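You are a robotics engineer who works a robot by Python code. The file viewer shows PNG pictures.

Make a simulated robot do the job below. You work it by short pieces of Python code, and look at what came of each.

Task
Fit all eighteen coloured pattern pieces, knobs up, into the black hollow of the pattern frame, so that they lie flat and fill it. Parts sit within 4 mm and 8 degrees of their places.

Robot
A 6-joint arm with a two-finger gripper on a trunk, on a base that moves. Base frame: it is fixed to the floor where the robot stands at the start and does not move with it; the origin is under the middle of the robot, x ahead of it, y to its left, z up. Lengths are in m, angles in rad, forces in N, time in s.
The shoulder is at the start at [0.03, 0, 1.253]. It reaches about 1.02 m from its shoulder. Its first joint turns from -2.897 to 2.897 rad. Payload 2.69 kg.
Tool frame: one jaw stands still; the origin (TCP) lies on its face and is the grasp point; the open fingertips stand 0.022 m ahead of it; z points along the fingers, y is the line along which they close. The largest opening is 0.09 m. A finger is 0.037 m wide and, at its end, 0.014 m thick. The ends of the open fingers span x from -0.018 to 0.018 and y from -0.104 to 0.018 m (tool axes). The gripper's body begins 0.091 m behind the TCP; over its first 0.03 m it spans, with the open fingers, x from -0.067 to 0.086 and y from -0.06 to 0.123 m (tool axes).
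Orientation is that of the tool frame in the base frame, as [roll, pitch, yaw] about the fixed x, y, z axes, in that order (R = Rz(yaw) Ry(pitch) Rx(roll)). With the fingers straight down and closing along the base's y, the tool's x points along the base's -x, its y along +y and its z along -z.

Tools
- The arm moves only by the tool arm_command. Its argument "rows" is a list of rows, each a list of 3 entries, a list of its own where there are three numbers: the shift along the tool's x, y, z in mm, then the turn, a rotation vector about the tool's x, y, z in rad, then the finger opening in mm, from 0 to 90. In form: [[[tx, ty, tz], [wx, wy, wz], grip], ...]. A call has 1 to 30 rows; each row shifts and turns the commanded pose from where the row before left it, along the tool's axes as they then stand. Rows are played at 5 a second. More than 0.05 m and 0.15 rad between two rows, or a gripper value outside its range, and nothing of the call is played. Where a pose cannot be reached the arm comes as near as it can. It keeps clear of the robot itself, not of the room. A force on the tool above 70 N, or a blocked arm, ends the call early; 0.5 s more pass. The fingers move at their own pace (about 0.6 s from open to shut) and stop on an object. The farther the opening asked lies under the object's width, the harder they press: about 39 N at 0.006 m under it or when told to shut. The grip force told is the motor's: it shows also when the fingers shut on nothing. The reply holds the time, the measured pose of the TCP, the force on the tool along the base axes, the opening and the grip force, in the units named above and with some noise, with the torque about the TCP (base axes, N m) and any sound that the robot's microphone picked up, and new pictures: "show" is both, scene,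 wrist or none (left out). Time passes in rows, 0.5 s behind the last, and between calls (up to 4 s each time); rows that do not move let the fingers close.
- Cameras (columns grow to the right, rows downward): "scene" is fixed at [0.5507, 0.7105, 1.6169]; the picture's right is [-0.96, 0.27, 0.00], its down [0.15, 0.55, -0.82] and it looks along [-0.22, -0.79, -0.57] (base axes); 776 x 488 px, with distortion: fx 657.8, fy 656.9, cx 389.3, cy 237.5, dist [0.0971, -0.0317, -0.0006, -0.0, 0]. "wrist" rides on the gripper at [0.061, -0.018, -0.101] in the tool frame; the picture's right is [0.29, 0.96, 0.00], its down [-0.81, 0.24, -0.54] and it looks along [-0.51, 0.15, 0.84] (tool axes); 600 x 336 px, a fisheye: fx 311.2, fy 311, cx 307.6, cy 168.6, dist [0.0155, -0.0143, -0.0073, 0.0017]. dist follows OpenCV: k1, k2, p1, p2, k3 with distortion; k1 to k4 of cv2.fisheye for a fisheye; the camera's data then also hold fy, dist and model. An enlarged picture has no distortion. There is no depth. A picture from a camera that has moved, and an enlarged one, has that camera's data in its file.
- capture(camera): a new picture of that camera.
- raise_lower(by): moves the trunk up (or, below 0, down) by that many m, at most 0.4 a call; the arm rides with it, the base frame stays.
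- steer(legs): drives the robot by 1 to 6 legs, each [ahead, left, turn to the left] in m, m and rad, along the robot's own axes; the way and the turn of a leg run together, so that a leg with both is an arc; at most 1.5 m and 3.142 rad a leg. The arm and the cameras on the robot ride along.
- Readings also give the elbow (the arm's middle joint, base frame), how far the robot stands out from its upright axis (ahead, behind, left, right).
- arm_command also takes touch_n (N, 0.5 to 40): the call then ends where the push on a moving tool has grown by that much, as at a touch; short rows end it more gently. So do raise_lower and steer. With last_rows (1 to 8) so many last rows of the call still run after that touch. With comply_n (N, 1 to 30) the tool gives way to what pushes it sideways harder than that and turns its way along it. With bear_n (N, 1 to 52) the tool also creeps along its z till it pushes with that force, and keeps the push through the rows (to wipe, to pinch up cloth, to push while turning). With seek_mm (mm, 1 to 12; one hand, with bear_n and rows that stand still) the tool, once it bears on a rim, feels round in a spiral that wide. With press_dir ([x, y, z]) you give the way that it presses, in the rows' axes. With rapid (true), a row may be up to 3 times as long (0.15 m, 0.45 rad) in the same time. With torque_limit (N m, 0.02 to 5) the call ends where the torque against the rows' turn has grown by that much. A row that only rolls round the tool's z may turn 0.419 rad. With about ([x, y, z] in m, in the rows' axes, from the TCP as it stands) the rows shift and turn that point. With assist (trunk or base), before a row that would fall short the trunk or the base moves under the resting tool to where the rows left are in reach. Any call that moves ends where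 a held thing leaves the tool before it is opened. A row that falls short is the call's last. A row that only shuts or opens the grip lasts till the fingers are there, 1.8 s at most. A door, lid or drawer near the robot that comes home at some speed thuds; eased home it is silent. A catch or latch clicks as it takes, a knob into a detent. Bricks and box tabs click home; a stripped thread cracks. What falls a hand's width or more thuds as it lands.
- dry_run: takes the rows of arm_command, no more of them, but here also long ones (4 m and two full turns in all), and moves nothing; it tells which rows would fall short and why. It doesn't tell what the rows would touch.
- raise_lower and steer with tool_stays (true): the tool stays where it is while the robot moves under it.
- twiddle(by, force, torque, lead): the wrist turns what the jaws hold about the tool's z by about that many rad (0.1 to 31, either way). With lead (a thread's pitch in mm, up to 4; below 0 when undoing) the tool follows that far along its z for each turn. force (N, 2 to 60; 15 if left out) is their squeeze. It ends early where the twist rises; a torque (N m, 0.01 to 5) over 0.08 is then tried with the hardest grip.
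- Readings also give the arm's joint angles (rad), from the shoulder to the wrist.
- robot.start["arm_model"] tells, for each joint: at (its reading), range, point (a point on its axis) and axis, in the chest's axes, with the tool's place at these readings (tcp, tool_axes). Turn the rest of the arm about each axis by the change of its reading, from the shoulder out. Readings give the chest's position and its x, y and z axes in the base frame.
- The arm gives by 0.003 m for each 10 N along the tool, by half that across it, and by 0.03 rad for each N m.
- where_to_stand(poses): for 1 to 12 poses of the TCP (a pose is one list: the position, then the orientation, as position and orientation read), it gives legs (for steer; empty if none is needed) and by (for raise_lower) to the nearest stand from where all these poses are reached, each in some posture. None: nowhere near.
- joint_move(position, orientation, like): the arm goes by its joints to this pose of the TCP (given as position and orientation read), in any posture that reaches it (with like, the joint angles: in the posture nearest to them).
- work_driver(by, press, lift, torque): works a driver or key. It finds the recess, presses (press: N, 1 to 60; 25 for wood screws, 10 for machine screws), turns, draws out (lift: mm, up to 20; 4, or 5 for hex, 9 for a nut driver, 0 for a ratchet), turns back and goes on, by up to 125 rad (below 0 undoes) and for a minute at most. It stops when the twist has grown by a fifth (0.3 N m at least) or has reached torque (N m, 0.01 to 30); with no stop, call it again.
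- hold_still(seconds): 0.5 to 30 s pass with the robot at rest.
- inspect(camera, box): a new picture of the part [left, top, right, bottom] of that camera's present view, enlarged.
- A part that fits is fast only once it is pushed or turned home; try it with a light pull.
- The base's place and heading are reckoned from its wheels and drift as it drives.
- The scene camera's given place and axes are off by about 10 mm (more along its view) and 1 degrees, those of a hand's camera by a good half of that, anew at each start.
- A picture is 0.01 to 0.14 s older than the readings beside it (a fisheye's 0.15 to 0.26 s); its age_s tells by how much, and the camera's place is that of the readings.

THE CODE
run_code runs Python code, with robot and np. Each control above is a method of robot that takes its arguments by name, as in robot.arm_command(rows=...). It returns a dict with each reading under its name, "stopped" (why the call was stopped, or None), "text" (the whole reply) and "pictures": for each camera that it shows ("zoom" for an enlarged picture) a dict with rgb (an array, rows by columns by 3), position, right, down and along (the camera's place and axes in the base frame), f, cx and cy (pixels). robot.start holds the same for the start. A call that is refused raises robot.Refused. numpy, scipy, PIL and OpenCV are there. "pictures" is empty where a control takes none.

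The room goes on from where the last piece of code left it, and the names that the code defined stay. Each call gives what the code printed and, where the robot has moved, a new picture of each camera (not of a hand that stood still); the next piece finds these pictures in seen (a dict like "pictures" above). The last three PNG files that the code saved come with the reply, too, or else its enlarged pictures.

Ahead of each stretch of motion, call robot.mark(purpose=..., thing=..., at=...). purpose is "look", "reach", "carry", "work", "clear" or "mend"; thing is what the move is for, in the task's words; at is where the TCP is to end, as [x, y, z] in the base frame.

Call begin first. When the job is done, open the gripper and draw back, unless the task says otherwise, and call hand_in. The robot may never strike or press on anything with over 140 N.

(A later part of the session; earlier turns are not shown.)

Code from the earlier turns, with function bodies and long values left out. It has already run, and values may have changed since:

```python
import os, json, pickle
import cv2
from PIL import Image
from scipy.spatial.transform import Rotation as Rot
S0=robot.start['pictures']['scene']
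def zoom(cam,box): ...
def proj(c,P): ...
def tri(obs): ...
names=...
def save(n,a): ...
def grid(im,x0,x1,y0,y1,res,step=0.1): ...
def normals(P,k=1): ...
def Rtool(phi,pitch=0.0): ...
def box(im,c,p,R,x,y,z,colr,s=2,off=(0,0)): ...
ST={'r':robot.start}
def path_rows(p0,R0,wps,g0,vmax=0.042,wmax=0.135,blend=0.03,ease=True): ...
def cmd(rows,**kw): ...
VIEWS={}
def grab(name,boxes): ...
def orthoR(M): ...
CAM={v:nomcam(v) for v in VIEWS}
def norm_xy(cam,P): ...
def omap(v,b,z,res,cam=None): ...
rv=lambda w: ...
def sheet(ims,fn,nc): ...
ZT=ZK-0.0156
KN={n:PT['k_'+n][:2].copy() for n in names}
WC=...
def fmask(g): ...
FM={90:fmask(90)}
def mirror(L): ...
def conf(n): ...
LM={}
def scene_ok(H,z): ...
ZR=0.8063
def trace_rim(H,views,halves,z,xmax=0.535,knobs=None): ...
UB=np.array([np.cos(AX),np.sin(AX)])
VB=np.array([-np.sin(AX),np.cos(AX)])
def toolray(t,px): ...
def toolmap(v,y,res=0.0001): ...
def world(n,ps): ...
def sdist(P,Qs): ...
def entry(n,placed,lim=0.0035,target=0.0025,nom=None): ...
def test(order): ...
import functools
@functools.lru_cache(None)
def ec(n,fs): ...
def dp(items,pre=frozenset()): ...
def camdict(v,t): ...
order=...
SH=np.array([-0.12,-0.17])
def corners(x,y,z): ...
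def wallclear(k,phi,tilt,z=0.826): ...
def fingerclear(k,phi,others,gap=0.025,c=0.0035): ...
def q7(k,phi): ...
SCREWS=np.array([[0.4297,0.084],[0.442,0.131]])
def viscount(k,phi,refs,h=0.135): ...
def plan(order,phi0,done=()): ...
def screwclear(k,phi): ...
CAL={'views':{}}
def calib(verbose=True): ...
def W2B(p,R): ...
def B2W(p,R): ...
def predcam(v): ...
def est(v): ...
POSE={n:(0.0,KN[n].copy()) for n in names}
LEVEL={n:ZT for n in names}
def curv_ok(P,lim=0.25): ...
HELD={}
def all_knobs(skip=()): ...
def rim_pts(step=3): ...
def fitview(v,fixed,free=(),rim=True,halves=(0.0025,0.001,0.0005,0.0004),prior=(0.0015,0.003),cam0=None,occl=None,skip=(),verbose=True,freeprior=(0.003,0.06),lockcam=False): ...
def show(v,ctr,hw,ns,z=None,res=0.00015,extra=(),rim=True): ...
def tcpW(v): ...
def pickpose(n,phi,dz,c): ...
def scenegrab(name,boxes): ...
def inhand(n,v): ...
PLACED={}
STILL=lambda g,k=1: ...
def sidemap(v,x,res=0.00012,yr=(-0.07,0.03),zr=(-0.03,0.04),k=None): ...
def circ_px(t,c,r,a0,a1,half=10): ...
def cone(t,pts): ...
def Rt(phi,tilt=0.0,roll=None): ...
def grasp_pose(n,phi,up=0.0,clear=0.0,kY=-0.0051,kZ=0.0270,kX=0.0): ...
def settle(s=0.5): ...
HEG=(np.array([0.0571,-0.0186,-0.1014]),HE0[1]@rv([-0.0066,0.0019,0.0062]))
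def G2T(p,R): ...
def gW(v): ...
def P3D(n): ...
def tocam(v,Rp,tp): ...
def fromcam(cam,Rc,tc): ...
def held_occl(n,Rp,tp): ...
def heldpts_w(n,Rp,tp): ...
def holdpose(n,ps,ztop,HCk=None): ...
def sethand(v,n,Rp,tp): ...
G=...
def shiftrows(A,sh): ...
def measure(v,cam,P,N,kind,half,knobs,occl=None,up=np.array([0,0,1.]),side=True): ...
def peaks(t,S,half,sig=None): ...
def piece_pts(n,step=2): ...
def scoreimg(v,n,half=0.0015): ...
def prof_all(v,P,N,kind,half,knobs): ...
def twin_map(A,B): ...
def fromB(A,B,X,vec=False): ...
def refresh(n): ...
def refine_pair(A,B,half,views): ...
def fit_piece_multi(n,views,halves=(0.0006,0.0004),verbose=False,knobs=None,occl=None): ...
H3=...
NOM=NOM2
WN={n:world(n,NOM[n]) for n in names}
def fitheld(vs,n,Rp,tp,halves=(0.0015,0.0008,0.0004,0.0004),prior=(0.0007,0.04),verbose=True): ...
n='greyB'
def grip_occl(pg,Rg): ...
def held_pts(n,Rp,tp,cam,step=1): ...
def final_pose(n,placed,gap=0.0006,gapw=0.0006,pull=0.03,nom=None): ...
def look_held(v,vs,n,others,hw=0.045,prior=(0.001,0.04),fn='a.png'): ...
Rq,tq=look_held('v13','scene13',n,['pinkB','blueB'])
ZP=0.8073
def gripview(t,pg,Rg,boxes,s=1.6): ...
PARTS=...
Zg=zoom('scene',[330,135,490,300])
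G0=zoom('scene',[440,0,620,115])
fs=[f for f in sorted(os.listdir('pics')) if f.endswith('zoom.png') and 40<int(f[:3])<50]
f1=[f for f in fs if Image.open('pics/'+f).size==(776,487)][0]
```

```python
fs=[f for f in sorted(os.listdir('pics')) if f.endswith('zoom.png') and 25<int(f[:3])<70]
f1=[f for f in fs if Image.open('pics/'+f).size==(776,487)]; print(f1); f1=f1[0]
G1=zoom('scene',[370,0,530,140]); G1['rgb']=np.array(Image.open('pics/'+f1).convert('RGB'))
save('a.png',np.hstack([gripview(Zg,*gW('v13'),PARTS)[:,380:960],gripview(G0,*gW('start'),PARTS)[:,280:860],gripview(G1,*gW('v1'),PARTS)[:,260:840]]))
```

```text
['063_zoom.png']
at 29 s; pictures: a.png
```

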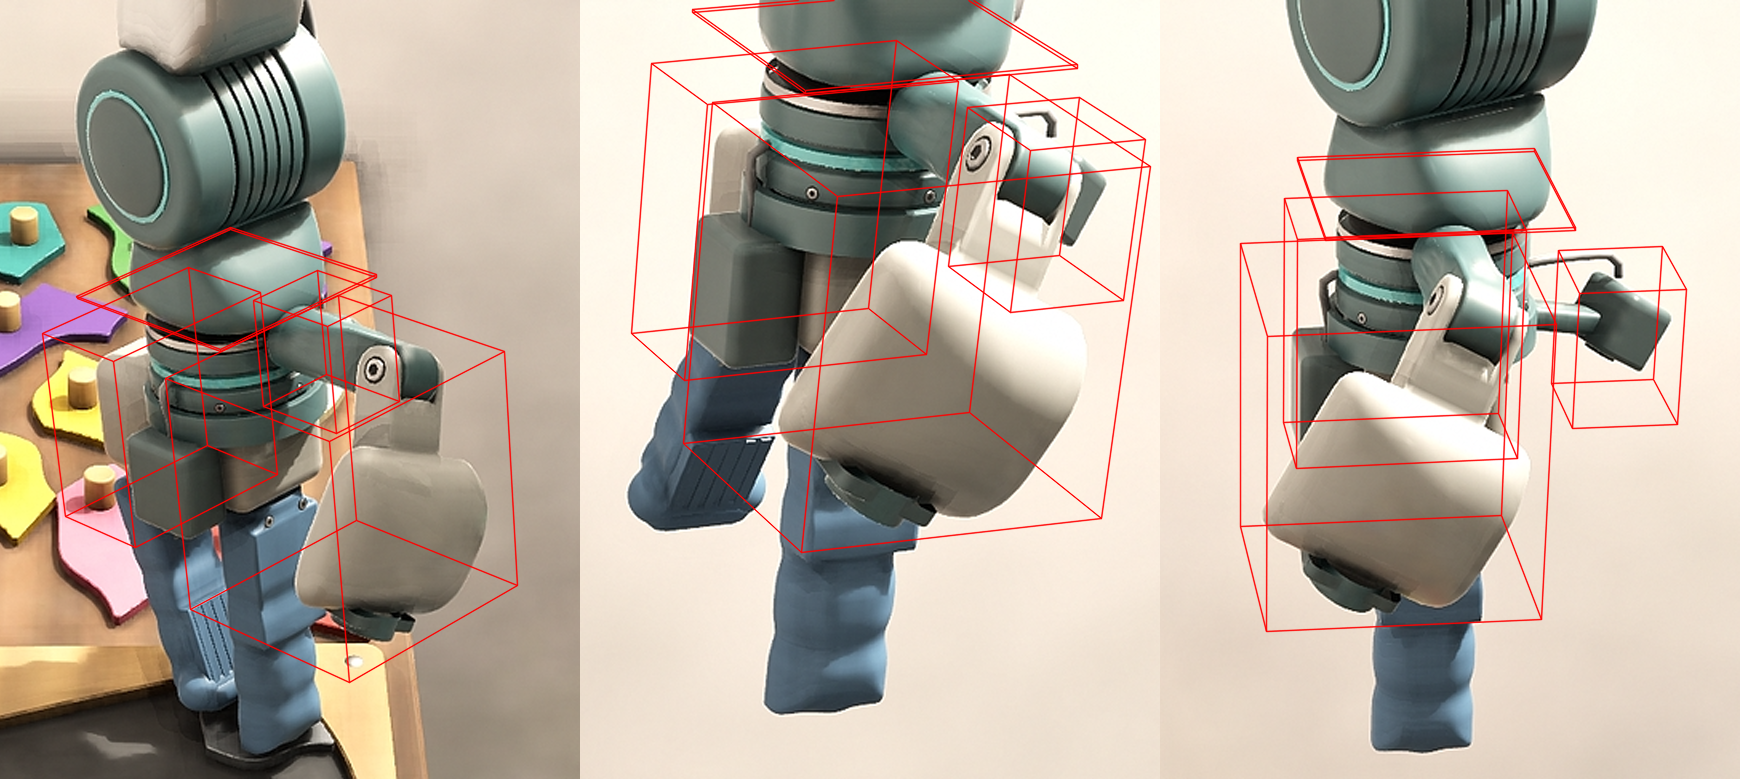

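```python
scenegrab('scene_c',[[250,100,330,190]])
bb=(0.40,0.50,-0.88,-0.74)
VIEWS['v2c']={'tiles':VIEWS['v2']['tiles']}
sheet([grid(omap(v,bb,0.795,0.0002),*bb,0.0002,0.02) for v in ('scene_c','v2','start')],'a.png',3)
def Gcam(t,pg,Rg):
    c=CAM['scene']; R=Rg.T@c[1]; return {**t,'position':Rg.T@(c[0]-pg),'right':R[:,0],'down':R[:,1],'along':R[:,2]}
cs=[Gcam(Zg,*gW('v13')),Gcam(G0,*gW('start')),Gcam(G1,*gW('v1'))]
for nm,px in (('box left',[(297,590),(780,425),(1264,515)]),('lens',[(372,640),(885,520),(1360,600)]),('block low',[(185,540),(735,368),None]),('hinge top',[(103,355),(715,140),None])):
    ob=[(c,((p[0]-580*i+o)/1.6,p[1]/1.6)) for i,(c,p,o) in enumerate(zip(cs,px,(380,280,260))) if p]; print(nm,*[np.round(x,4) for x in tri(ob)])
```

```text
box left [-0.065   0.0973 -0.102 ] [0.0004 0.0012 0.0008]
lens [-0.0353  0.1033 -0.0731] [0.0024 0.0012 0.0021]
block low [-0.0395  0.0081 -0.0825] [0.0008 0.0008]
hinge top [-0.021  -0.0552 -0.131 ] [0.0036 0.0036]
at 29 s; pictures: none, as the robot has not moved
```

View /workdir/runs/start0/a.png

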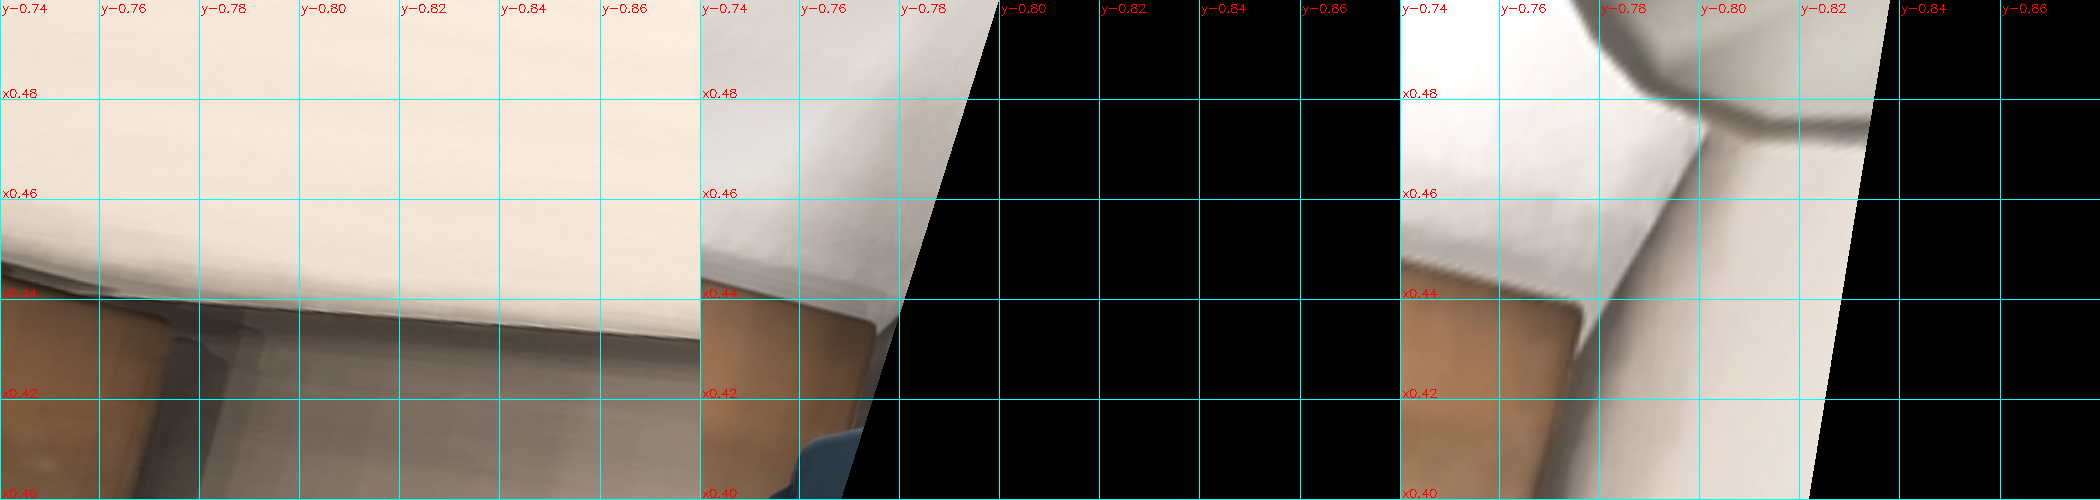

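```python
UW,VW=0.619,-0.648
TILT={n:0.0 for n in names}; KX={n:0.0 for n in names}; KX['red']=-0.011; KX['orangeA']=-0.009
ring=lambda r,zs:[[r*np.cos(a),r*np.sin(a),z] for a in np.radians(np.arange(0,360,15)) for z in zs]
BODY=np.vstack([corners((-0.067,0.018),(0.072,0.123),(-0.07,-0.15)),corners((0.05,0.086),(-0.042,0.0),(-0.088,-0.135)),corners((-0.046,-0.02),(-0.028,0.012),(-0.08,-0.115)),corners((-0.024,0.024),(-0.062,),(-0.07,-0.135)),ring(0.038,(-0.11,-0.2)),ring(0.05,(-0.21,-0.27))])
def bodyclear(p,R):
    B=BODY@R.T+p; return min(UW-(B[:,:2]@UB).max(),(B[:,:2]@VB).min()-VW)
def wallclear(k,phi,kx,z=0.828):
    Rf=Rtool(phi); p=np.r_[k,z]-Rf@[kx,-0.0045,0]; return min(bodyclear(p,Rt(phi,0,np.radians(r))) for r in (9.5,13))
def fingerclear(k,phi,others,kx=0.0):
    if not len(others): return 1
    R=Rtool(phi)[:2,:2]; q=(np.array(others)-k)@R+[kx,0]; out=1
    for hx,y0,y1 in ((0.0185,0.007,0.026),(0.022,-0.036,-0.007)):
        d=np.hypot(np.maximum(np.abs(q[:,0])-hx,0),np.maximum(np.maximum(y0-q[:,1],q[:,1]-y1),0))-0.007; out=min(out,d.min())
    return out
def screwclear(k,phi):
    Rf=Rtool(phi); p=np.r_[k,0.834]; B=BODY@Rt(phi,0,np.radians(11)).T+p; out=1
    for b,zb in ((BODY[:8],0),(BODY[8:16],0)):
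        Bw=b@Rt(phi,0,np.radians(11)).T+p; q=(SCREWS-k)@Rf[:2,:2]; bl=(Bw[:,:2]-k)@Rf[:2,:2]
        d=np.linalg.norm(np.maximum(np.maximum(bl.min(0)-q,q-bl.max(0)),0),axis=1).min()-0.015
        out=min(out,np.hypot(max(d,0),max(Bw[:,2].min()-0.895,0)))
    return out
def viscount(k,phi,refs,h=0.012):
    R=Rt(phi); p=np.r_[k,ZP+h+0.027]+Rtool(phi)[:,1]*0.004; cam=(p+R@HEG[0],R@HEG[1])
    P=np.c_[refs[0],np.full(len(refs[0]),ZR)]; q=(P-cam[0])@cam[1]; uv=proj(WC,q)
    u=np.clip(uv[:,0].round().astype(int)+100,0,799); w=np.clip(uv[:,1].round().astype(int)+100,0,535)
    ok=(uv[:,1]>0)&(uv[:,1]<300)&(uv[:,0]>20)&(uv[:,0]<560)&(FM[14][w,u]==0)&(np.linalg.norm(P[:,:2]-k,axis=1)<0.15)
    N=refs[1][ok]; v=P[ok,:2]-k; J=np.c_[N,(N[:,1]*v[:,0]-N[:,0]*v[:,1])/0.04]
    C=np.linalg.inv(J.T@J+np.eye(3)*0.01); return np.sqrt(np.trace(C))
def scenevis(n,phi):
    """how well the scene camera sees the held piece at its place"""
    k=NOM[n][1]; R=Rt(phi,0,np.radians(11)); p=np.r_[k,ZP+0.037]+Rtool(phi)[:,1]*0.004; P=np.c_[WN[n][::4],np.full(len(WN[n][::4]),ZP+0.01)]
    uv=norm_xy(CAM['scene'],P)*657.8+[389.3,237.5]
    return (~grip_occl(p,R)(P,CAM['scene'])&~((uv[:,0]<295)&(uv[:,1]>315))).mean()
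def plan(order,phi0,done=()):
    prev={phi0:(0,[])}
    for i,n in enumerate(order):
        placed=list(done)+order[:i]; rest=[POSE[m][1] for m in order[i+1:]]; pk=[NOM[m][1] for m in placed]
        refs=(np.vstack([H3[::4]]+[WN[m][::4] for m in placed]),np.vstack([normals(H3)[::4]]+[normals(WN[m])[::4] for m in placed]))
        d0=(np.degrees(NOM[n][0]-POSE[n][0])+180)%360-180; opts=[]; k0=POSE[n][1]
        for ph in range(-60,380,2 if KX[n] else 5):
            a=np.radians(ph)
            if abs(q7(k0,a))>2.45: continue
            wc=wallclear(k0,a,KX[n]); fc=fingerclear(k0,a,rest,KX[n]); wmin=0.005 if KX[n] else 0.012
            if wc<wmin or fc<0.004: continue
            for d in (d0,d0-360*np.sign(d0)):
                if abs(d)>215: continue
                b=np.radians(ph+d); k=NOM[n][1]
                if abs(q7(k,b))>2.45: continue
                wc2=wallclear(k,b,KX[n]); fc2=fingerclear(k,b,pk,KX[n]); sc=screwclear(k,b)
                if wc2<wmin or fc2<0.003 or sc<0.025: continue
                vc=viscount(k,b,refs); sv=scenevis(n,b)
                c=abs(d)*0.7+100*np.exp(-(min(wc,wc2)-wmin)/0.012)+40*np.exp(-(min(fc,fc2)-0.003)/0.003)+vc*150+max(0,abs(q7(k,b))-2.0)*40+max(0,abs(q7(k0,a))-2.0)*40+60*np.exp(-sv/0.15)
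                opts.append((ph,ph+d,c,tuple(int(round(x*1e3)) for x in (wc,wc2,fc,fc2,sc,vc,sv))))
        nx={}
        for ph,pb,c,inf in opts:
            bc=min(((pc+abs(ph-q)*0.5+max(0,abs(ph-q)-70)*0.7,pp) for q,(pc,pp) in prev.items()),key=lambda t:t[0])
            nx[pb]=(bc[0]+c,bc[1]+[(n,ph,round(float(pb),1),inf)])
        if not nx: print('none for',n); return 0,[]
        prev=nx
    return min(prev.values(),key=lambda t:t[0])
c,PL=plan(order[1:],207,['greyB'])
print(c)
for x in PL: print(x)
```

```text
none for greenL
0
at 29 s; pictures: none, as the robot has not moved
```

```python
n_='greenL'; d=(np.degrees(NOM[n_][0]-POSE[n_][0])+180)%360-180
for ph in range(-40,290,10):
    a=np.radians(ph); b=np.radians(ph+d)
    print(ph,round(wallclear(POSE[n_][1],a,0)*1e3),round(q7(POSE[n_][1],a),2),'place',round(ph+d),round(screwclear(NOM[n_][1],b)*1e3),round(q7(NOM[n_][1],b),2),round(fingerclear(NOM[n_][1],b,[NOM[m][1] for m in order[:order.index(n_)]])*1e3))
```

```text
-40 -21 3.04 place -126 37 5.58 7
-30 -25 2.86 place -116 44 5.41 5
-20 -26 2.69 place -106 54 5.23 2
-10 -29 2.51 place -96 66 5.06 4
0 -38 2.34 place -86 79 4.88 10
10 -42 2.16 place -76 92 4.71 15
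20 -42 1.99 place -66 105 4.53 19
30 -39 1.82 place -56 118 4.36 21
40 -31 1.64 place -46 112 4.19 23
50 -20 1.47 place -36 98 4.01 25
60 -13 1.29 place -26 84 3.84 23
70 -14 1.12 place -16 70 3.66 19
80 -17 0.94 place -6 56 3.49 15
90 -25 0.77 place 4 44 3.31 13
100 -30 0.59 place 14 35 3.14 13
110 -30 0.42 place 24 26 2.96 15
120 -27 0.24 place 34 18 2.79 17
130 -19 0.07 place 44 17 2.62 18
140 -10 -0.1 place 54 21 2.44 17
150 -13 -0.28 place 64 25 2.27 15
160 -15 -0.45 place 74 29 2.09 13
170 -15 -0.63 place 84 36 1.92 12
180 -14 -0.8 place 94 47 1.74 15
190 -10 -0.98 place 104 61 1.57 18
200 -14 -1.15 place 114 72 1.39 22
210 -18 -1.33 place 124 59 1.22 25
220 -19 -1.5 place 134 44 1.04 23
230 -17 -1.68 place 144 29 0.87 21
240 -11 -1.85 place 154 22 0.7 19
250 -3 -2.02 place 164 21 0.52 16
260 -3 -2.2 place 174 21 0.35 11
270 -1 -2.37 place 184 21 0.17 5
280 2 -2.55 place 194 21 -0.0 2
at 29 s; pictures: none, as the robot has not moved
```

```python
AM=robot.start['arm_model']; JP=np.array(AM['point']); JA=np.array(AM['axis']); Q0=np.array(AM['at']); RNG=np.array(AM['range'])
TAX=np.array(AM['tool_axes']).T; CH=np.array([-0.1465,-0.1706,1.2532])
def fk(q,full=False):
    R=np.eye(3); t=np.zeros(3); pts=[]
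    for i in range(7):
        pts.append(R@JP[i]+t)
        if i==2: continue
        Ri=rv(JA[i]/np.linalg.norm(JA[i])*(q[i]-Q0[i])); t=t+R@(JP[i]-Ri@JP[i]); R=R@Ri
    out=R@np.array(AM['tcp'])+t+CH,R@orthoR(TAX)
    return (*out,np.array(pts)+CH) if full else out
def ik(p,R,q0):
    q=np.array(q0,float); idx=[0,1,3,4,5,6]
    for it in range(40):
        pp,RR,pts=fk(q,True); e=np.r_[p-pp,Rot.from_matrix(R@RR.T).as_rotvec()*0.3]
        if np.linalg.norm(e)<2e-5: break
        J=[]
        for i in idx:
            d=q.copy(); d[i]+=1e-5; p2,R2_=fk(d); J.append(np.r_[p2-pp,Rot.from_matrix(R2_@RR.T).as_rotvec()*0.3]/1e-5)
        J=np.array(J).T; dq=np.linalg.solve(J.T@J+1e-5*np.eye(6),J.T@e); q[idx]+=dq*min(1,0.4/np.abs(dq).max())
    return q,np.linalg.norm(e)
r=ST['r']; print(fk(r['joint angles'])[0],r['position'],r['joint angles'])
ROLL=np.radians(10)
for nm,k in (('red pick',KN['red']),('blueA place',NOM['blueA'][1]),('purpleA place',NOM['purpleA'][1]),('greenL pick',KN['greenL'])):
    print(nm); az=np.arctan2(*(k-SH)[::-1])
    q=np.array([-az,1.1,0,1.7,0,0.3,0]); out=[]
    for sgn in (1,-1):
        q=np.array([-az,1.1,0,1.7,0.4,0.4,-0.4])
        for d in range(0,181,15):
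            phi=np.pi+az+sgn*np.radians(d); q,e=ik(np.r_[k,0.835],Rt(phi),q)
            if d%30==0 and (d>0 or sgn>0): out.append((round(np.degrees(phi)),q[4:].round(2).tolist()))
    print(sorted(out))
```

```text
[ 0.26523492 -0.22128073  0.83696447] [0.2632, -0.2208, 0.834] [0.223, 0.984, 0.0, 2.145, 0.969, 0.169, -1.669]
red pick
[(-28, [4.82, 0.17, -1.58]), (2, [4.03, 0.2, -1.33]), (32, [3.51, 0.26, -1.36]), (62, [3.13, 0.28, -1.57]), (92, [2.74, 0.26, -1.77]), (122, [2.21, 0.2, -1.8]), (152, [1.44, 0.18, -1.55]), (182, [0.75, 0.21, -1.36]), (212, [0.32, 0.26, -1.42]), (242, [0.0, 0.27, -1.58]), (272, [-0.32, 0.25, -1.74]), (302, [-0.76, 0.21, -1.79]), (332, [-1.46, 0.17, -1.58])]
blueA place
[(-1, [-0.51, 0.36, 3.7]), (29, [-0.73, 0.23, 3.39]), (59, [-0.94, 0.11, 3.06]), (89, [0.12, 0.03, 1.45]), (119, [0.96, 0.12, 0.05]), (149, [0.74, 0.24, -0.27]), (179, [0.52, 0.36, -0.57]), (209, [0.33, 0.47, -0.89]), (239, [0.16, 0.55, -1.23]), (269, [0.0, 0.58, -1.58]), (299, [-0.15, 0.55, -1.92]), (329, [-0.32, 0.47, -2.26]), (359, [-0.51, 0.36, -2.59])]
purpleA place
[(-1, [4.56, 0.17, -1.31]), (29, [3.88, 0.23, -1.16]), (59, [3.45, 0.3, -1.3]), (89, [3.13, 0.33, -1.57]), (119, [2.81, 0.3, -1.83]), (149, [2.38, 0.23, -1.97]), (179, [1.7, 0.18, -1.82]), (209, [0.93, 0.18, -1.55]), (239, [0.39, 0.21, -1.49]), (269, [0.01, 0.23, -1.58]), (299, [-0.38, 0.21, -1.67]), (329, [-0.93, 0.18, -1.61]), (359, [-1.73, 0.17, -1.31])]
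greenL pick
[(-46, [-0.24, 0.8, 3.37]), (-16, [-0.26, 0.64, 2.87]), (14, [-0.18, 0.51, 2.27]), (44, [0.01, 0.47, 1.56]), (74, [0.19, 0.52, 0.85]), (104, [0.26, 0.65, 0.26]), (134, [0.24, 0.81, -0.24]), (164, [0.18, 0.96, -0.69]), (194, [0.09, 1.08, -1.13]), (224, [0.0, 1.12, -1.58]), (254, [-0.09, 1.08, -2.02]), (284, [-0.18, 0.96, -2.46]), (314, [-0.24, 0.8, -2.92])]
at 29 s; pictures: none, as the robot has not moved
```

```python
CH0=CH.copy()
for dz in (-0.1,-0.15,-0.2):
    CH=CH0+[0,0,dz]; s=''
    for nm,k in (('red',KN['red']),('purpleA',NOM['purpleA'][1]),('blueA',NOM['blueA'][1]),('greenL',KN['greenL']),('redP',NOM['red'][1])):
        az=np.arctan2(*(k-SH)[::-1]); Qs=[]
        for z in (0.83,0.89):
            for d in range(-150,151,30):
                Qs.append(ik(np.r_[k,z],Rt(np.pi+az+np.radians(d)),[-az,0.8,0,1.9,0,0.6,-np.radians(d)])[0])
        Qs=np.array(Qs); s+=' %s q4<%.2f q6>%.2f q5<%.2f;'%(nm,Qs[:,3].max(),Qs[:,5].min(),np.abs(Qs[:,4]).max())
    print(dz,s)
CH=CH0+[0,0,-0.16]
sph=lambda c,r:[np.array(c)+r*np.array([np.cos(a)*np.cos(e),np.sin(a)*np.cos(e),np.sin(e)]) for a in np.radians(np.arange(0,360,15)) for e in (-0.3,0,0.3)]
BODY=np.vstack([corners((-0.067,0.018),(0.072,0.123),(-0.07,-0.15)),corners((0.05,0.083),(-0.038,0.0),(-0.088,-0.13)),corners((-0.046,-0.02),(-0.028,0.012),(-0.08,-0.115)),corners((-0.024,0.024),(-0.062,),(-0.07,-0.135)),ring(0.038,(-0.11,-0.2)),sph((0,0,-0.234),0.051)])
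def wallclear(k,phi,kx,z=0.828):
    Rf=Rtool(phi); p=np.r_[k,z]-Rf@[kx,-0.005,0]; return min(bodyclear(p,Rt(phi,0,np.radians(r))) for r in (8.5,10.5))
@functools.lru_cache(None)
def qlim(kx,ky,ph):
    k=np.array([kx,ky]); a=np.radians(ph); az=np.arctan2(*(k-SH)[::-1]); q,e=ik(np.r_[k,0.84],Rt(a),[-az,0.8,0,1.9,0,0.6,q7(k,a)]); return abs(q[6])
def plan(order,phi0,done=()):
    prev={phi0:(0,[])}
    for i,n in enumerate(order):
        placed=list(done)+order[:i]; rest=[POSE[m][1] for m in order[i+1:]]; pk=[NOM[m][1] for m in placed]
        refs=(np.vstack([H3[::4]]+[WN[m][::4] for m in placed]),np.vstack([normals(H3)[::4]]+[normals(WN[m])[::4] for m in placed]))
        d0=(np.degrees(NOM[n][0]-POSE[n][0])+180)%360-180; opts=[]; k0=POSE[n][1]; k=NOM[n][1]
        for ph in range(-60,380,5):
          for kx in ((0,-0.01,0.01) if n in('red','orangeA','greenL','orangeB','pinkA','tealA') else (0,)):
            a=np.radians(ph)
            if abs(q7(k0,a))>2.75: continue
            wc=wallclear(k0,a,kx); fc=fingerclear(k0,a,rest,kx); wmin=0.006
            if wc<wmin or fc<0.004: continue
            for d in (d0,d0-360*np.sign(d0)):
                if abs(d)>215: continue
                b=np.radians(ph+d)
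                if abs(q7(k,b))>2.75: continue
                wc2=wallclear(k,b,kx); fc2=fingerclear(k,b,pk,kx); sc=screwclear(k,b)
                if wc2<wmin or fc2<0.003 or sc<0.02: continue
                qa=qlim(*k0.round(3),ph) if abs(q7(k0,a))>2 else 0; qb=qlim(*k.round(3),round(ph+d)) if abs(q7(k,b))>2 else 0
                if max(qa,qb)>2.8: continue
                vc=viscount(k,b,refs); sv=scenevis(n,b)
                c=abs(d)*0.7+150*np.exp(-(min(wc,wc2)-wmin)/0.012)+40*np.exp(-(min(fc,fc2)-0.003)/0.003)+vc*150+max(0,qa-2.3)*60+max(0,qb-2.3)*60+60*np.exp(-sv/0.15)+(40 if kx else 0)+40*np.exp(-(sc-0.02)/0.01)
                opts.append((ph,ph+d,c,kx,tuple(int(round(x*1e3)) for x in (wc,wc2,fc,fc2,sc,vc,sv))))
        nx={}
        for ph,pb,c,kx,inf in opts:
            bc=min(((pc+abs(ph-q)*0.5+max(0,abs(ph-q)-70)*0.7,pp) for q,(pc,pp) in prev.items()),key=lambda t:t[0])
            if pb not in nx or bc[0]+c<nx[pb][0]: nx[pb]=(bc[0]+c,bc[1]+[(n,ph,round(float(pb),1),kx,inf)])
        if not nx: print('none for',n); return 0,[]
        prev=nx
    return min(prev.values(),key=lambda t:t[0])
c,PL=plan(order[1:],207,['greyB'])
print(c)
for x in PL: print(x)
```

```text
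-0.1  red q4<2.40 q6>-0.12 q5<2.17; purpleA q4<2.45 q6>-0.16 q5<1.58; blueA q4<2.02 q6>0.16 q5<0.49; greenL q4<1.38 q6>0.55 q5<0.24; redP q4<1.56 q6>0.45 q5<0.28;
-0.15  red q4<2.40 q6>0.01 q5<1.10; purpleA q4<2.45 q6>-0.03 q5<1.45; blueA q4<2.02 q6>0.25 q5<0.40; greenL q4<1.38 q6>0.62 q5<0.22; redP q4<1.56 q6>0.52 q5<0.25;
-0.2  red q4<2.40 q6>0.14 q5<0.52; purpleA q4<2.45 q6>0.11 q5<0.58; blueA q4<2.02 q6>0.35 q5<0.33; greenL q4<1.38 q6>0.69 q5<0.21; redP q4<1.56 q6>0.60 q5<0.23;
2545.4687036985874
('red', 185, 175.0, -0.01, (249, 9, 33, 228, 165, 474, 211))
('cream', 175, 176.1, 0, (133, 61, 42, 31, 127, 229, 430))
('blueA', 155, 226.1, 0, (40, 99, 15, 30, 133, 117, 250))
('blueB', 225, 141.1, 0, (69, 73, 18, 14, 100, 136, 364))
('tealA', 85, 162.3, 0, (37, 169, 23, 34, 78, 132, 434))
('tealB', 150, 247.7, 0, (52, 155, 34, 17, 175, 143, 354))
('orangeB', 175, 243.3, 0, (30, 30, 37, 38, 188, 148, 443))
('orangeA', 175, 230.2, -0.01, (12, 37, 36, 19, 56, 191, 462))
('yellowA', 230, 68.0, 0, (146, 54, 30, 17, 48, 138, 472))
('yellowB', 45, 181.4, 0, (81, 111, 9, 13, 183, 120, 491))
('greenB', 130, 273.9, 0, (24, 130, 32, 7, 267, 92, 631))
('greenL', 270, 184.3, 0, (11, 153, 53, 5, 21, 165, 262))
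('pinkA', 205, 230.7, 0, (27, 161, 53, 8, 71, 110, 634))
('pinkB', 290, 77.4, 0, (146, 127, 72, 7, 203, 97, 224))
('purpleA', 80, 180.4, 0, (69, 259, 102, 5, 171, 124, 538))
('greyA', 170, 308.9, 0, (57, 205, 107, 47, 76, 216, 301))
('purpleB', 290, 81.2, 0, (99, 197, 1000, 19, 114, 98, 583))
at 29 s; pictures: none, as the robot has not moved
```

```python
pg,Rg=gW('v13'); ph_=np.arctan2(Rg[1,0],Rg[0,0]); print('held foot',(Rtool(ph_).T@(tq-pg)*1e3).round(2),'roll',np.degrees(np.arcsin(Rg[2,1])).round(2))
PLAN={x[0]:x for x in PL}
KY,KZ=-0.0058,0.0266
def grasp_pose(n,up=0.0,clear=0.0):
    phi=np.radians(PLAN[n][1]); Rf=Rtool(phi); R=Rt(phi)
    return G2T(np.r_[POSE[n][1],LEVEL[n]]-Rf@[PLAN[n][3],KY,KZ]-R[:,2]*up+R[:,1]*clear,R)
GR=10
def yawrot(Ra,Rb,dphi):
    """rotation vector from Ra to Rb that takes the way of the yaw change dphi (world, deg)"""
    w=Rot.from_matrix(Ra.T@Rb).as_rotvec(); a=np.linalg.norm(w)
    if a>1e-6 and abs(dphi)>120 and np.sign((Ra@w)[2])!=np.sign(dphi): w=w/a*(a-2*np.pi)
    return w
def release(n,v,open_=19):
    p0,R0=tcpW(v)
    robot.mark(purpose='clear',thing=LABEL[n],at=W2B(p0-R0[:,2]*0.03,R0)[0].tolist())
    r=cmd([[[0,1.0,-0.4],[0,0,0],ST['g']],[[0,0,0],[0,0,0],open_]])
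    PLACED[n]=POSE[n]
    return p0+R0@[0,0.001,-0.0004],R0
LABEL={n:{'greyB':'light grey','greyA':'dark grey','greenL':'green','greenB':'green'}.get(n,n.rstrip('AB'))+' pattern piece' for n in names}
p0,R0=release('greyB','v13')
pa,Ra=grasp_pose('red',0.04,0.002)
w1=p0+R0@[0,0.0015,-0.022]; w2=w1+[0,0,0.02]
rows=path_rows(p0,R0,[(w1,R0,20),(w2,R0,20),(pa+[0,0,0.005],Ra,20),(pa,Ra,20)],19,vmax=0.025,blend=0.012)
robot.mark(purpose='reach',thing=LABEL['red'],at=W2B(*grasp_pose('red'))[0].tolist())
r=cmd(rows)
r=robot.raise_lower(by=-0.22,tool_stays=True); ST['r']=r; print(r['text'])
```

```text
held foot [ 1.   -4.55 26.32] roll 9.28
t 29.7 p [0.2624, -0.2204, 0.834] rpy [2.976, 0.02, -2.662] F [-0.8, 1.2, 2.6] gap 0.019 gf 0.1 stopped: None
t 32.2 p [0.2235, -0.3544, 0.8657] rpy [2.964, -0.001, -3.055] F [0.0, -0.3, -0.5] gap 0.0201 gf 0.0 stopped: None
time_s: 36.0
position: [0.2233, -0.3545, 0.8673]
orientation: [2.965, -0.001, -3.055]
contact_force: [-0.7, 0.5, 0.4]
wrist_torque: [-0.03, 0.0, -0.02]
finger_gap: 0.0201
grip_force: 0.0
joint angles: [0.581, 0.36, 0.0, 2.22, 0.222, 0.679, -0.845]
elbow: [0.0277, -0.2698, 1.3971]
trunk travel left (down, up): [-0.102, 0.438]
robot x, y, heading: [-0.1491, -0.1654, 0.001]
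stands out: [0.447, 0.27, 0.27, 0.289]
chest position: [-0.1495, -0.1698, 1.0335]
chest axes: [[1.0, 0.003, -0.0021], [-0.003, 1.0, 0.0011], [0.0021, -0.0011, 1.0]]
at 36 s; pictures: scene, wrist
```

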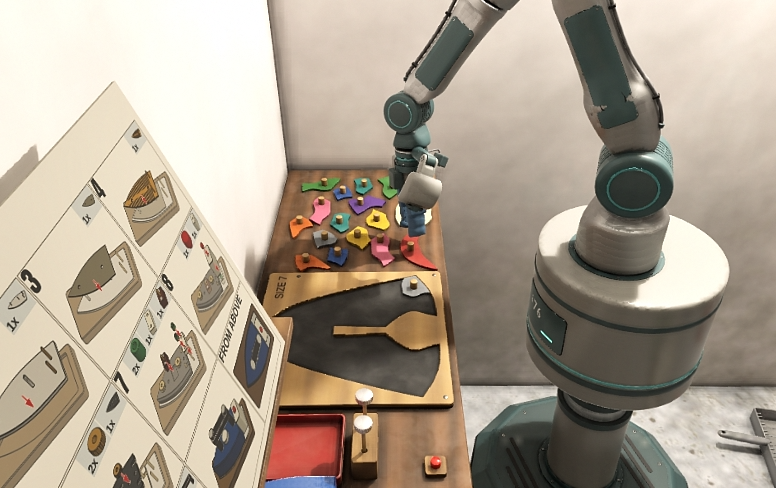

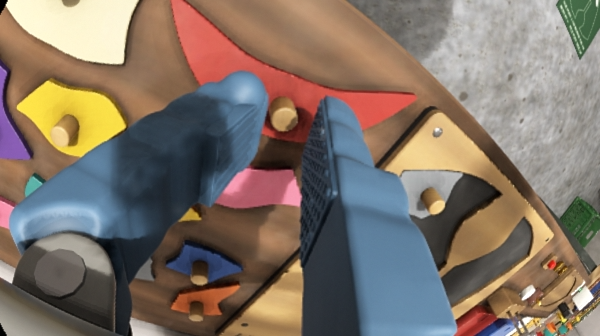

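```python
CH=np.array(ST['r']['chest position'])
STD=[[x,y,x+110,y+110] for y in (0,85) for x in (100,185,270,355)]+[[440,0,550,110],[440,85,550,195],[10,0,120,110],[10,85,120,195],[400,170,510,280]]
VC=[13]
def newview(g):
    VC[0]+=1; v='v%d'%VC[0]; grab(v,STD); VIEWS[v]['g']=g; return v
def scene_at(p,name,hw=34):
    uv=proj(camdict('scene',{k:x for k,x in S0.items() if k!='rgb'}),np.atleast_2d(p)); bx=[]
    for u,v in uv: bx.append([u-hw*1.6,v-hw,u+hw*1.6,v+hw])
    scenegrab(name,bx); return name
def near(k,d=0.2,skip=()): return [m for m in names if m not in skip and np.linalg.norm(POSE[m][1]-k)<d]
def check_placed(ns=None,v=None,fn='b.png'):
    ns=ns or list(PLACED)
    scenegrab('scene_f',[[x,y,x+112,y+70] for y in (268,305,340) for x in (280,340)])
    oc=grip_occl(*gW(v)) if v else None
    for m in ns:
        fit_piece_multi(m,[('scene_f',1)],halves=(0.0016,0.0008,0.0005),verbose=True,occl=oc); PLACED[m]=POSE[m]
        print('      off nominal',((POSE[m][1]-NOM[m][1])*1e3).round(2),'%.2f deg'%((np.degrees(POSE[m][0]-NOM[m][0])+180)%360-180))
v=newview(20)
fitview(v,near(POSE['red'][1],skip=['greyB']),prior=(0.002,0.003))
CAL['views'][v]=[0.0006]*3+[0.0015]*3; calib()
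print('reach err',((tcpW(v)[0]-pa)*1e3).round(2),(Rot.from_matrix(tcpW(v)[1]@Ra.T).as_rotvec()*1e3).round(1))
check_placed(v=v)
sheet([show('scene_f',POSE['greyB'][1],0.045,['greyB'],res=0.00012),show(v,POSE['red'][1],0.09,names,z=ZT,res=0.00024)],'a.png',2)
```

```text
v14 cam-pred [ 0.67 -0.76  0.26] [-0.1  1.1 -1.5] sd [0.19 0.12 0.13 0.5  1.26 0.27]
   cream:85 -0.01/0.02 yellowA:51 0.00/0.02 tealB:4 -0.02/0.03 pinkB:5 -0.07/0.07 red:139 -0.00/0.02 rim:24 -0.01/0.04
he [ 0.0576 -0.0187 -0.102 ] [-6.2  1.6  8.4] Y [-2.   2.2  1.2  1.2 -0.  -3.3 -0.7] rms [0.48 0.62 0.57 0.96 0.57 0.78]
reach err [ 0.43  1.38 -0.54] [1.2 2.8 0.7]
greyB moved [-0.08  0.2 ] -0.04 deg w 218 mad 0.05
      off nominal [-0.36 -0.35] 0.24 deg
at 36 s; pictures: a.png
```

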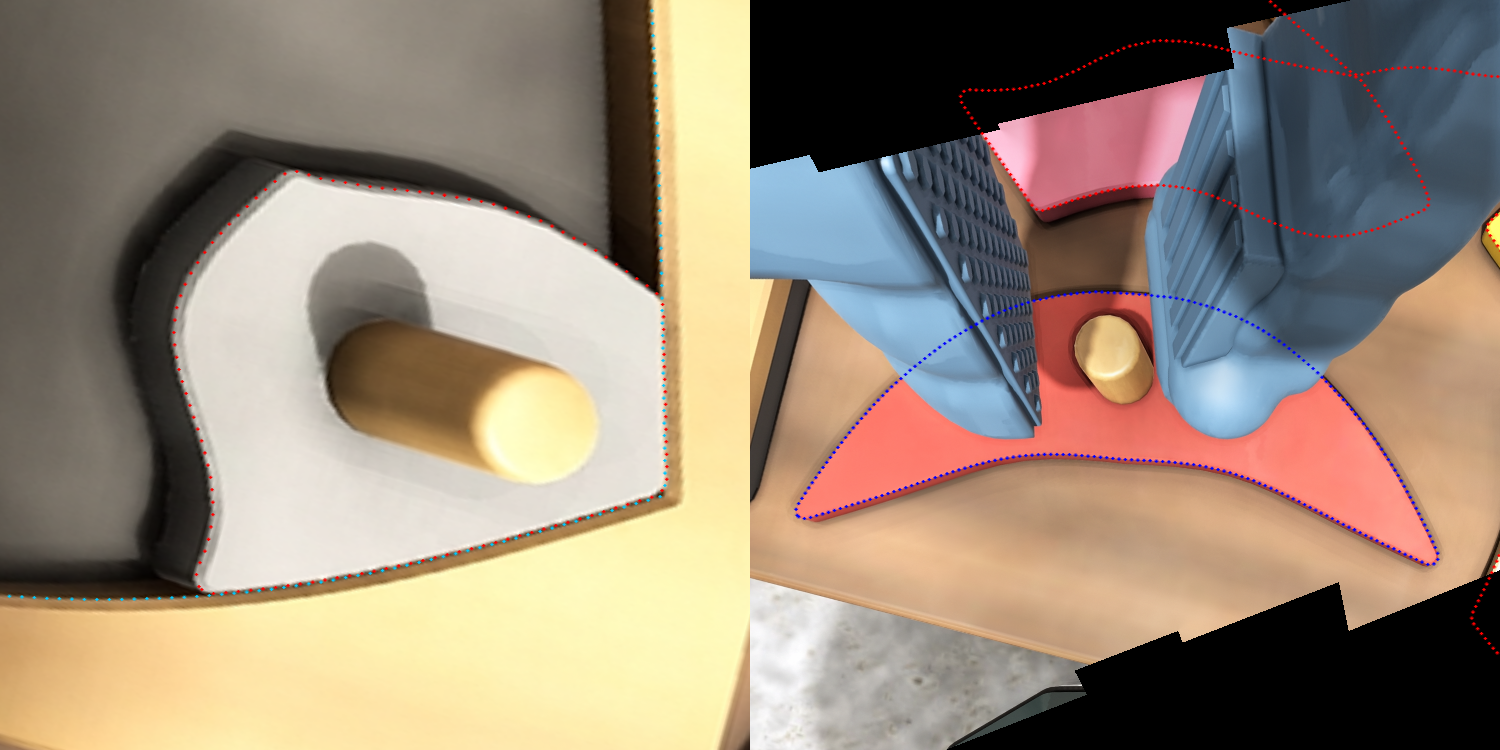

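```python
def do_grasp(n,v,grip=10):
    p0,R0=tcpW(v); pb,Rb=grasp_pose(n,0.0022,0.0016); pg,_=grasp_pose(n,0.0,0.0004)
    rows=path_rows(p0,R0,[(pb,Rb,20)],20,vmax=0.011)+path_rows(pb,Rb,[(pg,Rb,16.3)],16.3,vmax=0.003,ease=False)+STILL(grip)
    robot.mark(purpose='reach',thing=LABEL[n],at=W2B(pg,Rb)[0].tolist())
    r=cmd(rows); settle()
    v2=newview('tight'); VIEWS[v2]['target']=(pg,Rb)
    Rp,tp=P3D(n); others=near(tp[:2],skip=[n])
    fitview(v2,others,skip=[n],occl=held_occl(n,Rp,tp+[0,0,0.0005]),prior=(0.0015,0.003))
    vs=scene_at(tp,'scene'+v2); VIEWS[vs]['occl']=grip_occl(*gW(v2))
    pG,RG=gW(v2); phi=np.arctan2(RG[1,0],RG[0,0]); Rf=Rtool(phi)
    k=Rf.T@(tp-pG); k[1]=-0.0045; t0=pG+Rf@k; t0[2]=tp[2]+0.0003
    Rq,tq=fitheld([v2,vs],n,Rp,t0,halves=(0.0022,0.0012,0.0007,0.0004),prior=(0.0012,0.03))
    print('   foot',(Rf.T@(tq-pG)*1e3).round(2),'normal in level frame',np.degrees(Rf.T@Rq[:,2])[:2].round(2),'z',tq[2].round(4),'tool err',((tcpW(v2)[0]-pg)*1e3).round(2))
    sethand(v2,n,Rq,tq); CAL['views'][v2]=[0.0007]*3+[0.002]*3
    hw=max(0.045,np.abs(LM[n]).max()+0.008); ex=[(heldpts_w(n,Rq,tq),(255,0,0) if n!='red' else (0,0,255))]
    sheet([show(u,tq[:2],hw,[],z=tq[2],res=hw/350,extra=ex,rim=False) for u in (v2,vs)],'a.png',2)
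    return v2
v=do_grasp('red',v)
```

```text
t 38.1 p [0.2223, -0.3499, 0.8277] rpy [2.969, 0.0, -3.057] F [-0.1, 0.2, 1.1] gap 0.0134 gf 21.4 stopped: None
t 38.6 p [0.2224, -0.3498, 0.8277] rpy [2.969, 0.0, -3.057] F [0.0, -1.5, -0.1] gap 0.0134 gf 21.4 stopped: None
v15 cam-pred [-0.46 -0.27 -0.09] [-0.1  0.8 -0.2] sd [0.26 0.23 0.24 0.86 2.24 0.54]
   cream:62 -0.00/0.02 yellowA:24 -0.02/0.03 greyB:9 0.02/0.04 rim:12 0.07/0.09
held red moved [ 0.11 -0.15 -0.19] [ 0.18 -0.16  0.74] sd [0.04 0.06 0.08] [0.08 0.15 0.03] piece:184 -0.02/0.02 foot:9 0.04/0.10 top:16 0.06/0.11 pieceS:34 -0.01/0.10
   foot [-10.57  -4.66  25.98] normal in level frame [ 0.17 -0.17] z 0.8012 tool err [-0.41 -0.73 -0.59]
at 39 s; pictures: scene, wrist, a.png
```

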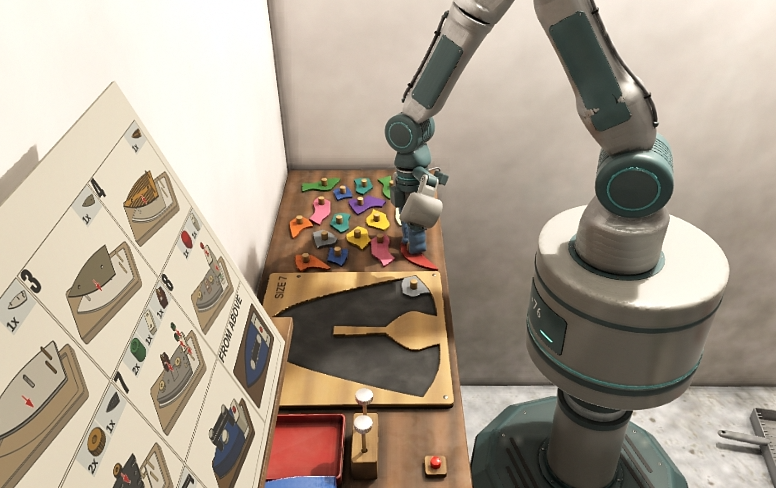

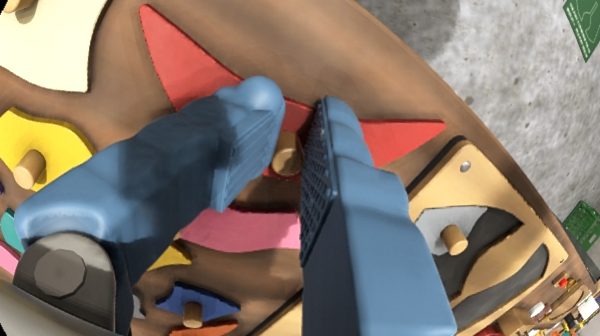

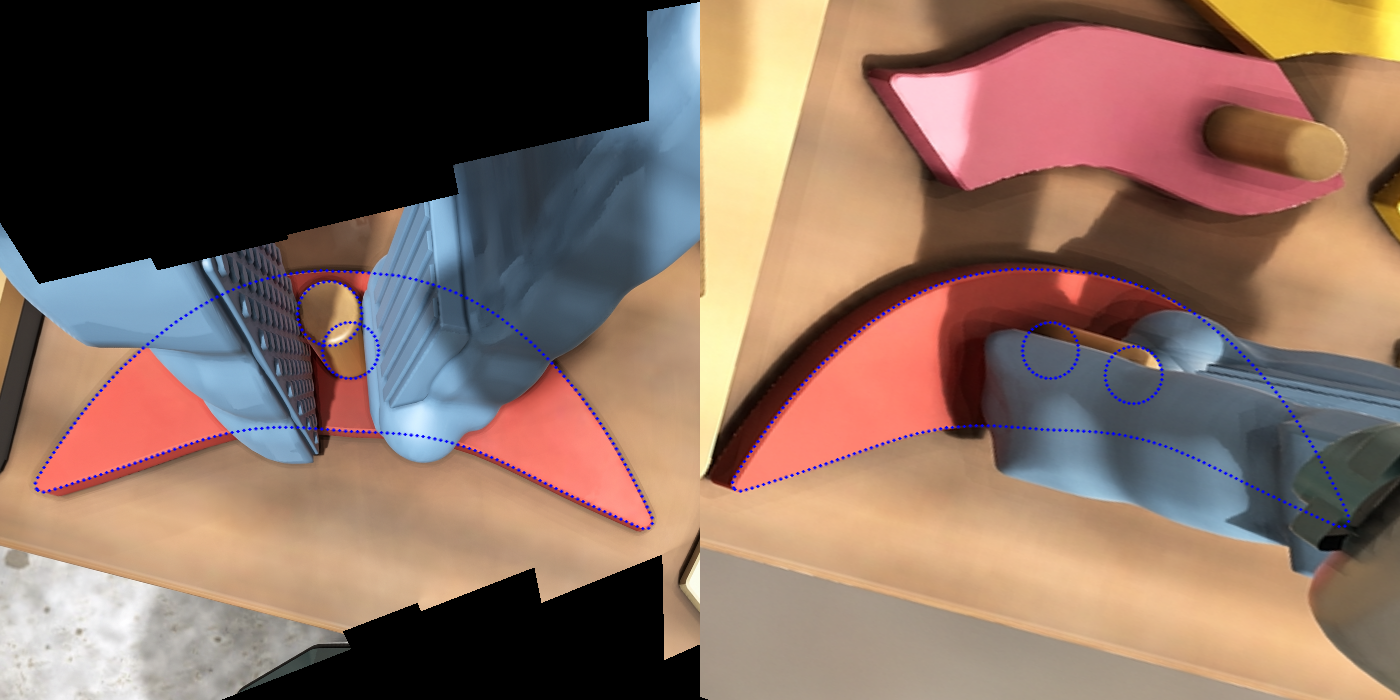

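```python
def do_carry(n,v,ent,hover=0.0105,lift=0.045,extra=None):
    p0,R0=tcpW(v); ph,Rh=holdpose(n,ent,ZP+hover); g=ST['g']
    dphi=PLAN[n][2]-PLAN[n][1]; w=yawrot(R0,Rh,dphi)
    top=max(p0[2]+lift,ph[2]+0.028); a=np.r_[p0[:2],p0[2]+lift]; b=np.r_[ph[:2],top]
    wps=[(a,R0,g)]
    if extra is None: wps+=[(b,Rh,g,w)]
    else:
        fr,dp_=extra; Rm=R0@rv(w*fr); wps+=[(a+(b-a)*fr+dp_,Rm,g,w*fr),(b,Rh,g,w*(1-fr))]
    wps+=[(ph,Rh,g)]
    rows=path_rows(p0,R0,wps,g,vmax=0.04,blend=0.02)
    mc,qs=trace(p0,R0,rows); print('rows',len(rows),'wall clearance on the way %.0f mm'%(mc*1e3),'q5,q6,q7 range',qs[:,4:].min(0).round(2),qs[:,4:].max(0).round(2))
    assert mc>0.004
    robot.mark(purpose='carry',thing=LABEL[n],at=W2B(*holdpose(n,NOM[n],ZP))[0].tolist())
    for i in range(0,len(rows),30):
        r=cmd(rows[i:i+30])
        if r['stopped']: break
    settle()
    v2=newview('tight'); VIEWS[v2]['target']=(ph,Rh)
    return v2
def trace(p,R,rows):
    mc=1; q=np.array(ST['r']['joint angles']); qs=[]
    for t,w,g in rows:
        for s in (0.5,1):
            mc=min(mc,bodyclear(p+R@np.array(t)*1e-3*s,R@rv(np.array(w)*s)))
        p=p+R@np.array(t)*1e-3; R=R@rv(w); q,e=ik(*W2B(p,R),q); qs.append(q.copy())
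    return mc,np.array(qs)
def measure_hover(n,v,scene=True,hw=None,prior=(0.0008,0.04)):
    ph,Rh=VIEWS[v]['target']; k=holdk(v)
    vs=scene_at(k,'scene'+v) if scene else None
    Rq,tq=look_held(v,vs,n,near(k[:2],skip=[n]),hw=hw or max(0.045,np.abs(LM[n]).max()+0.012),prior=prior)
    print('   tool err',((tcpW(v)[0]-ph)*1e3).round(2),(Rot.from_matrix(tcpW(v)[1]@Rh.T).as_rotvec()*1e3).round(1))
    sethand(v,n,Rq,tq); CAL['views'][v]=[0.0007]*3+[0.002]*3
    return Rq,tq
def holdk(v): return fromcam(predcam(v),*HELD['cam'])[1]
n='red'
ENT=((NOM[n][0],NOM[n][1]-UB*0.010),)
v=do_carry(n,v,ENT[0])
VIEWS[v]['tiles']+=[zoom('wrist',b) for b in ([220,150,340,270],[100,190,240,330])]
Rq,tq=measure_hover(n,v,scene=False)
save('b.png',zoom('scene',[200,130,400,340])['rgb'])
```

```text
rows 13 wall clearance on the way 18 mm q5,q6,q7 range [ 0.22  0.61 -0.87] [ 0.24  0.92 -0.09]
t 41.7 p [0.5143, -0.1623, 0.8452] rpy [2.971, -0.002, 3.042] F [0.0, -0.4, 0.6] gap 0.0134 gf 21.2 stopped: None
t 42.2 p [0.5142, -0.1625, 0.8452] rpy [2.971, -0.002, 3.044] F [-0.1, 0.1, -0.3] gap 0.0134 gf 21.1 stopped: None
v16 cam-pred [0.85 0.38 0.93] [ 1.1  0.2 -1.2] sd [0.8  0.51 0.44 2.67 2.55 2.32]
   rim:43 0.01/0.04
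held red moved [-0.01  0.32  0.14] [ 0.34  0.31 -0.11] sd [0.08 0.07 0.12] [0.1  0.23 0.05] piece:135 0.00/0.02 foot:5 -0.01/0.03 top:21 0.04/0.04
   normal [ 0.11 -0.43] knob [ 0.5262 -0.1688  0.8192] yaw -10.01
   tool err [0.52 3.15 1.22] [ 1.5 -3.5  4.1]
at 42 s; pictures: scene, wrist, a.png, b.png
```

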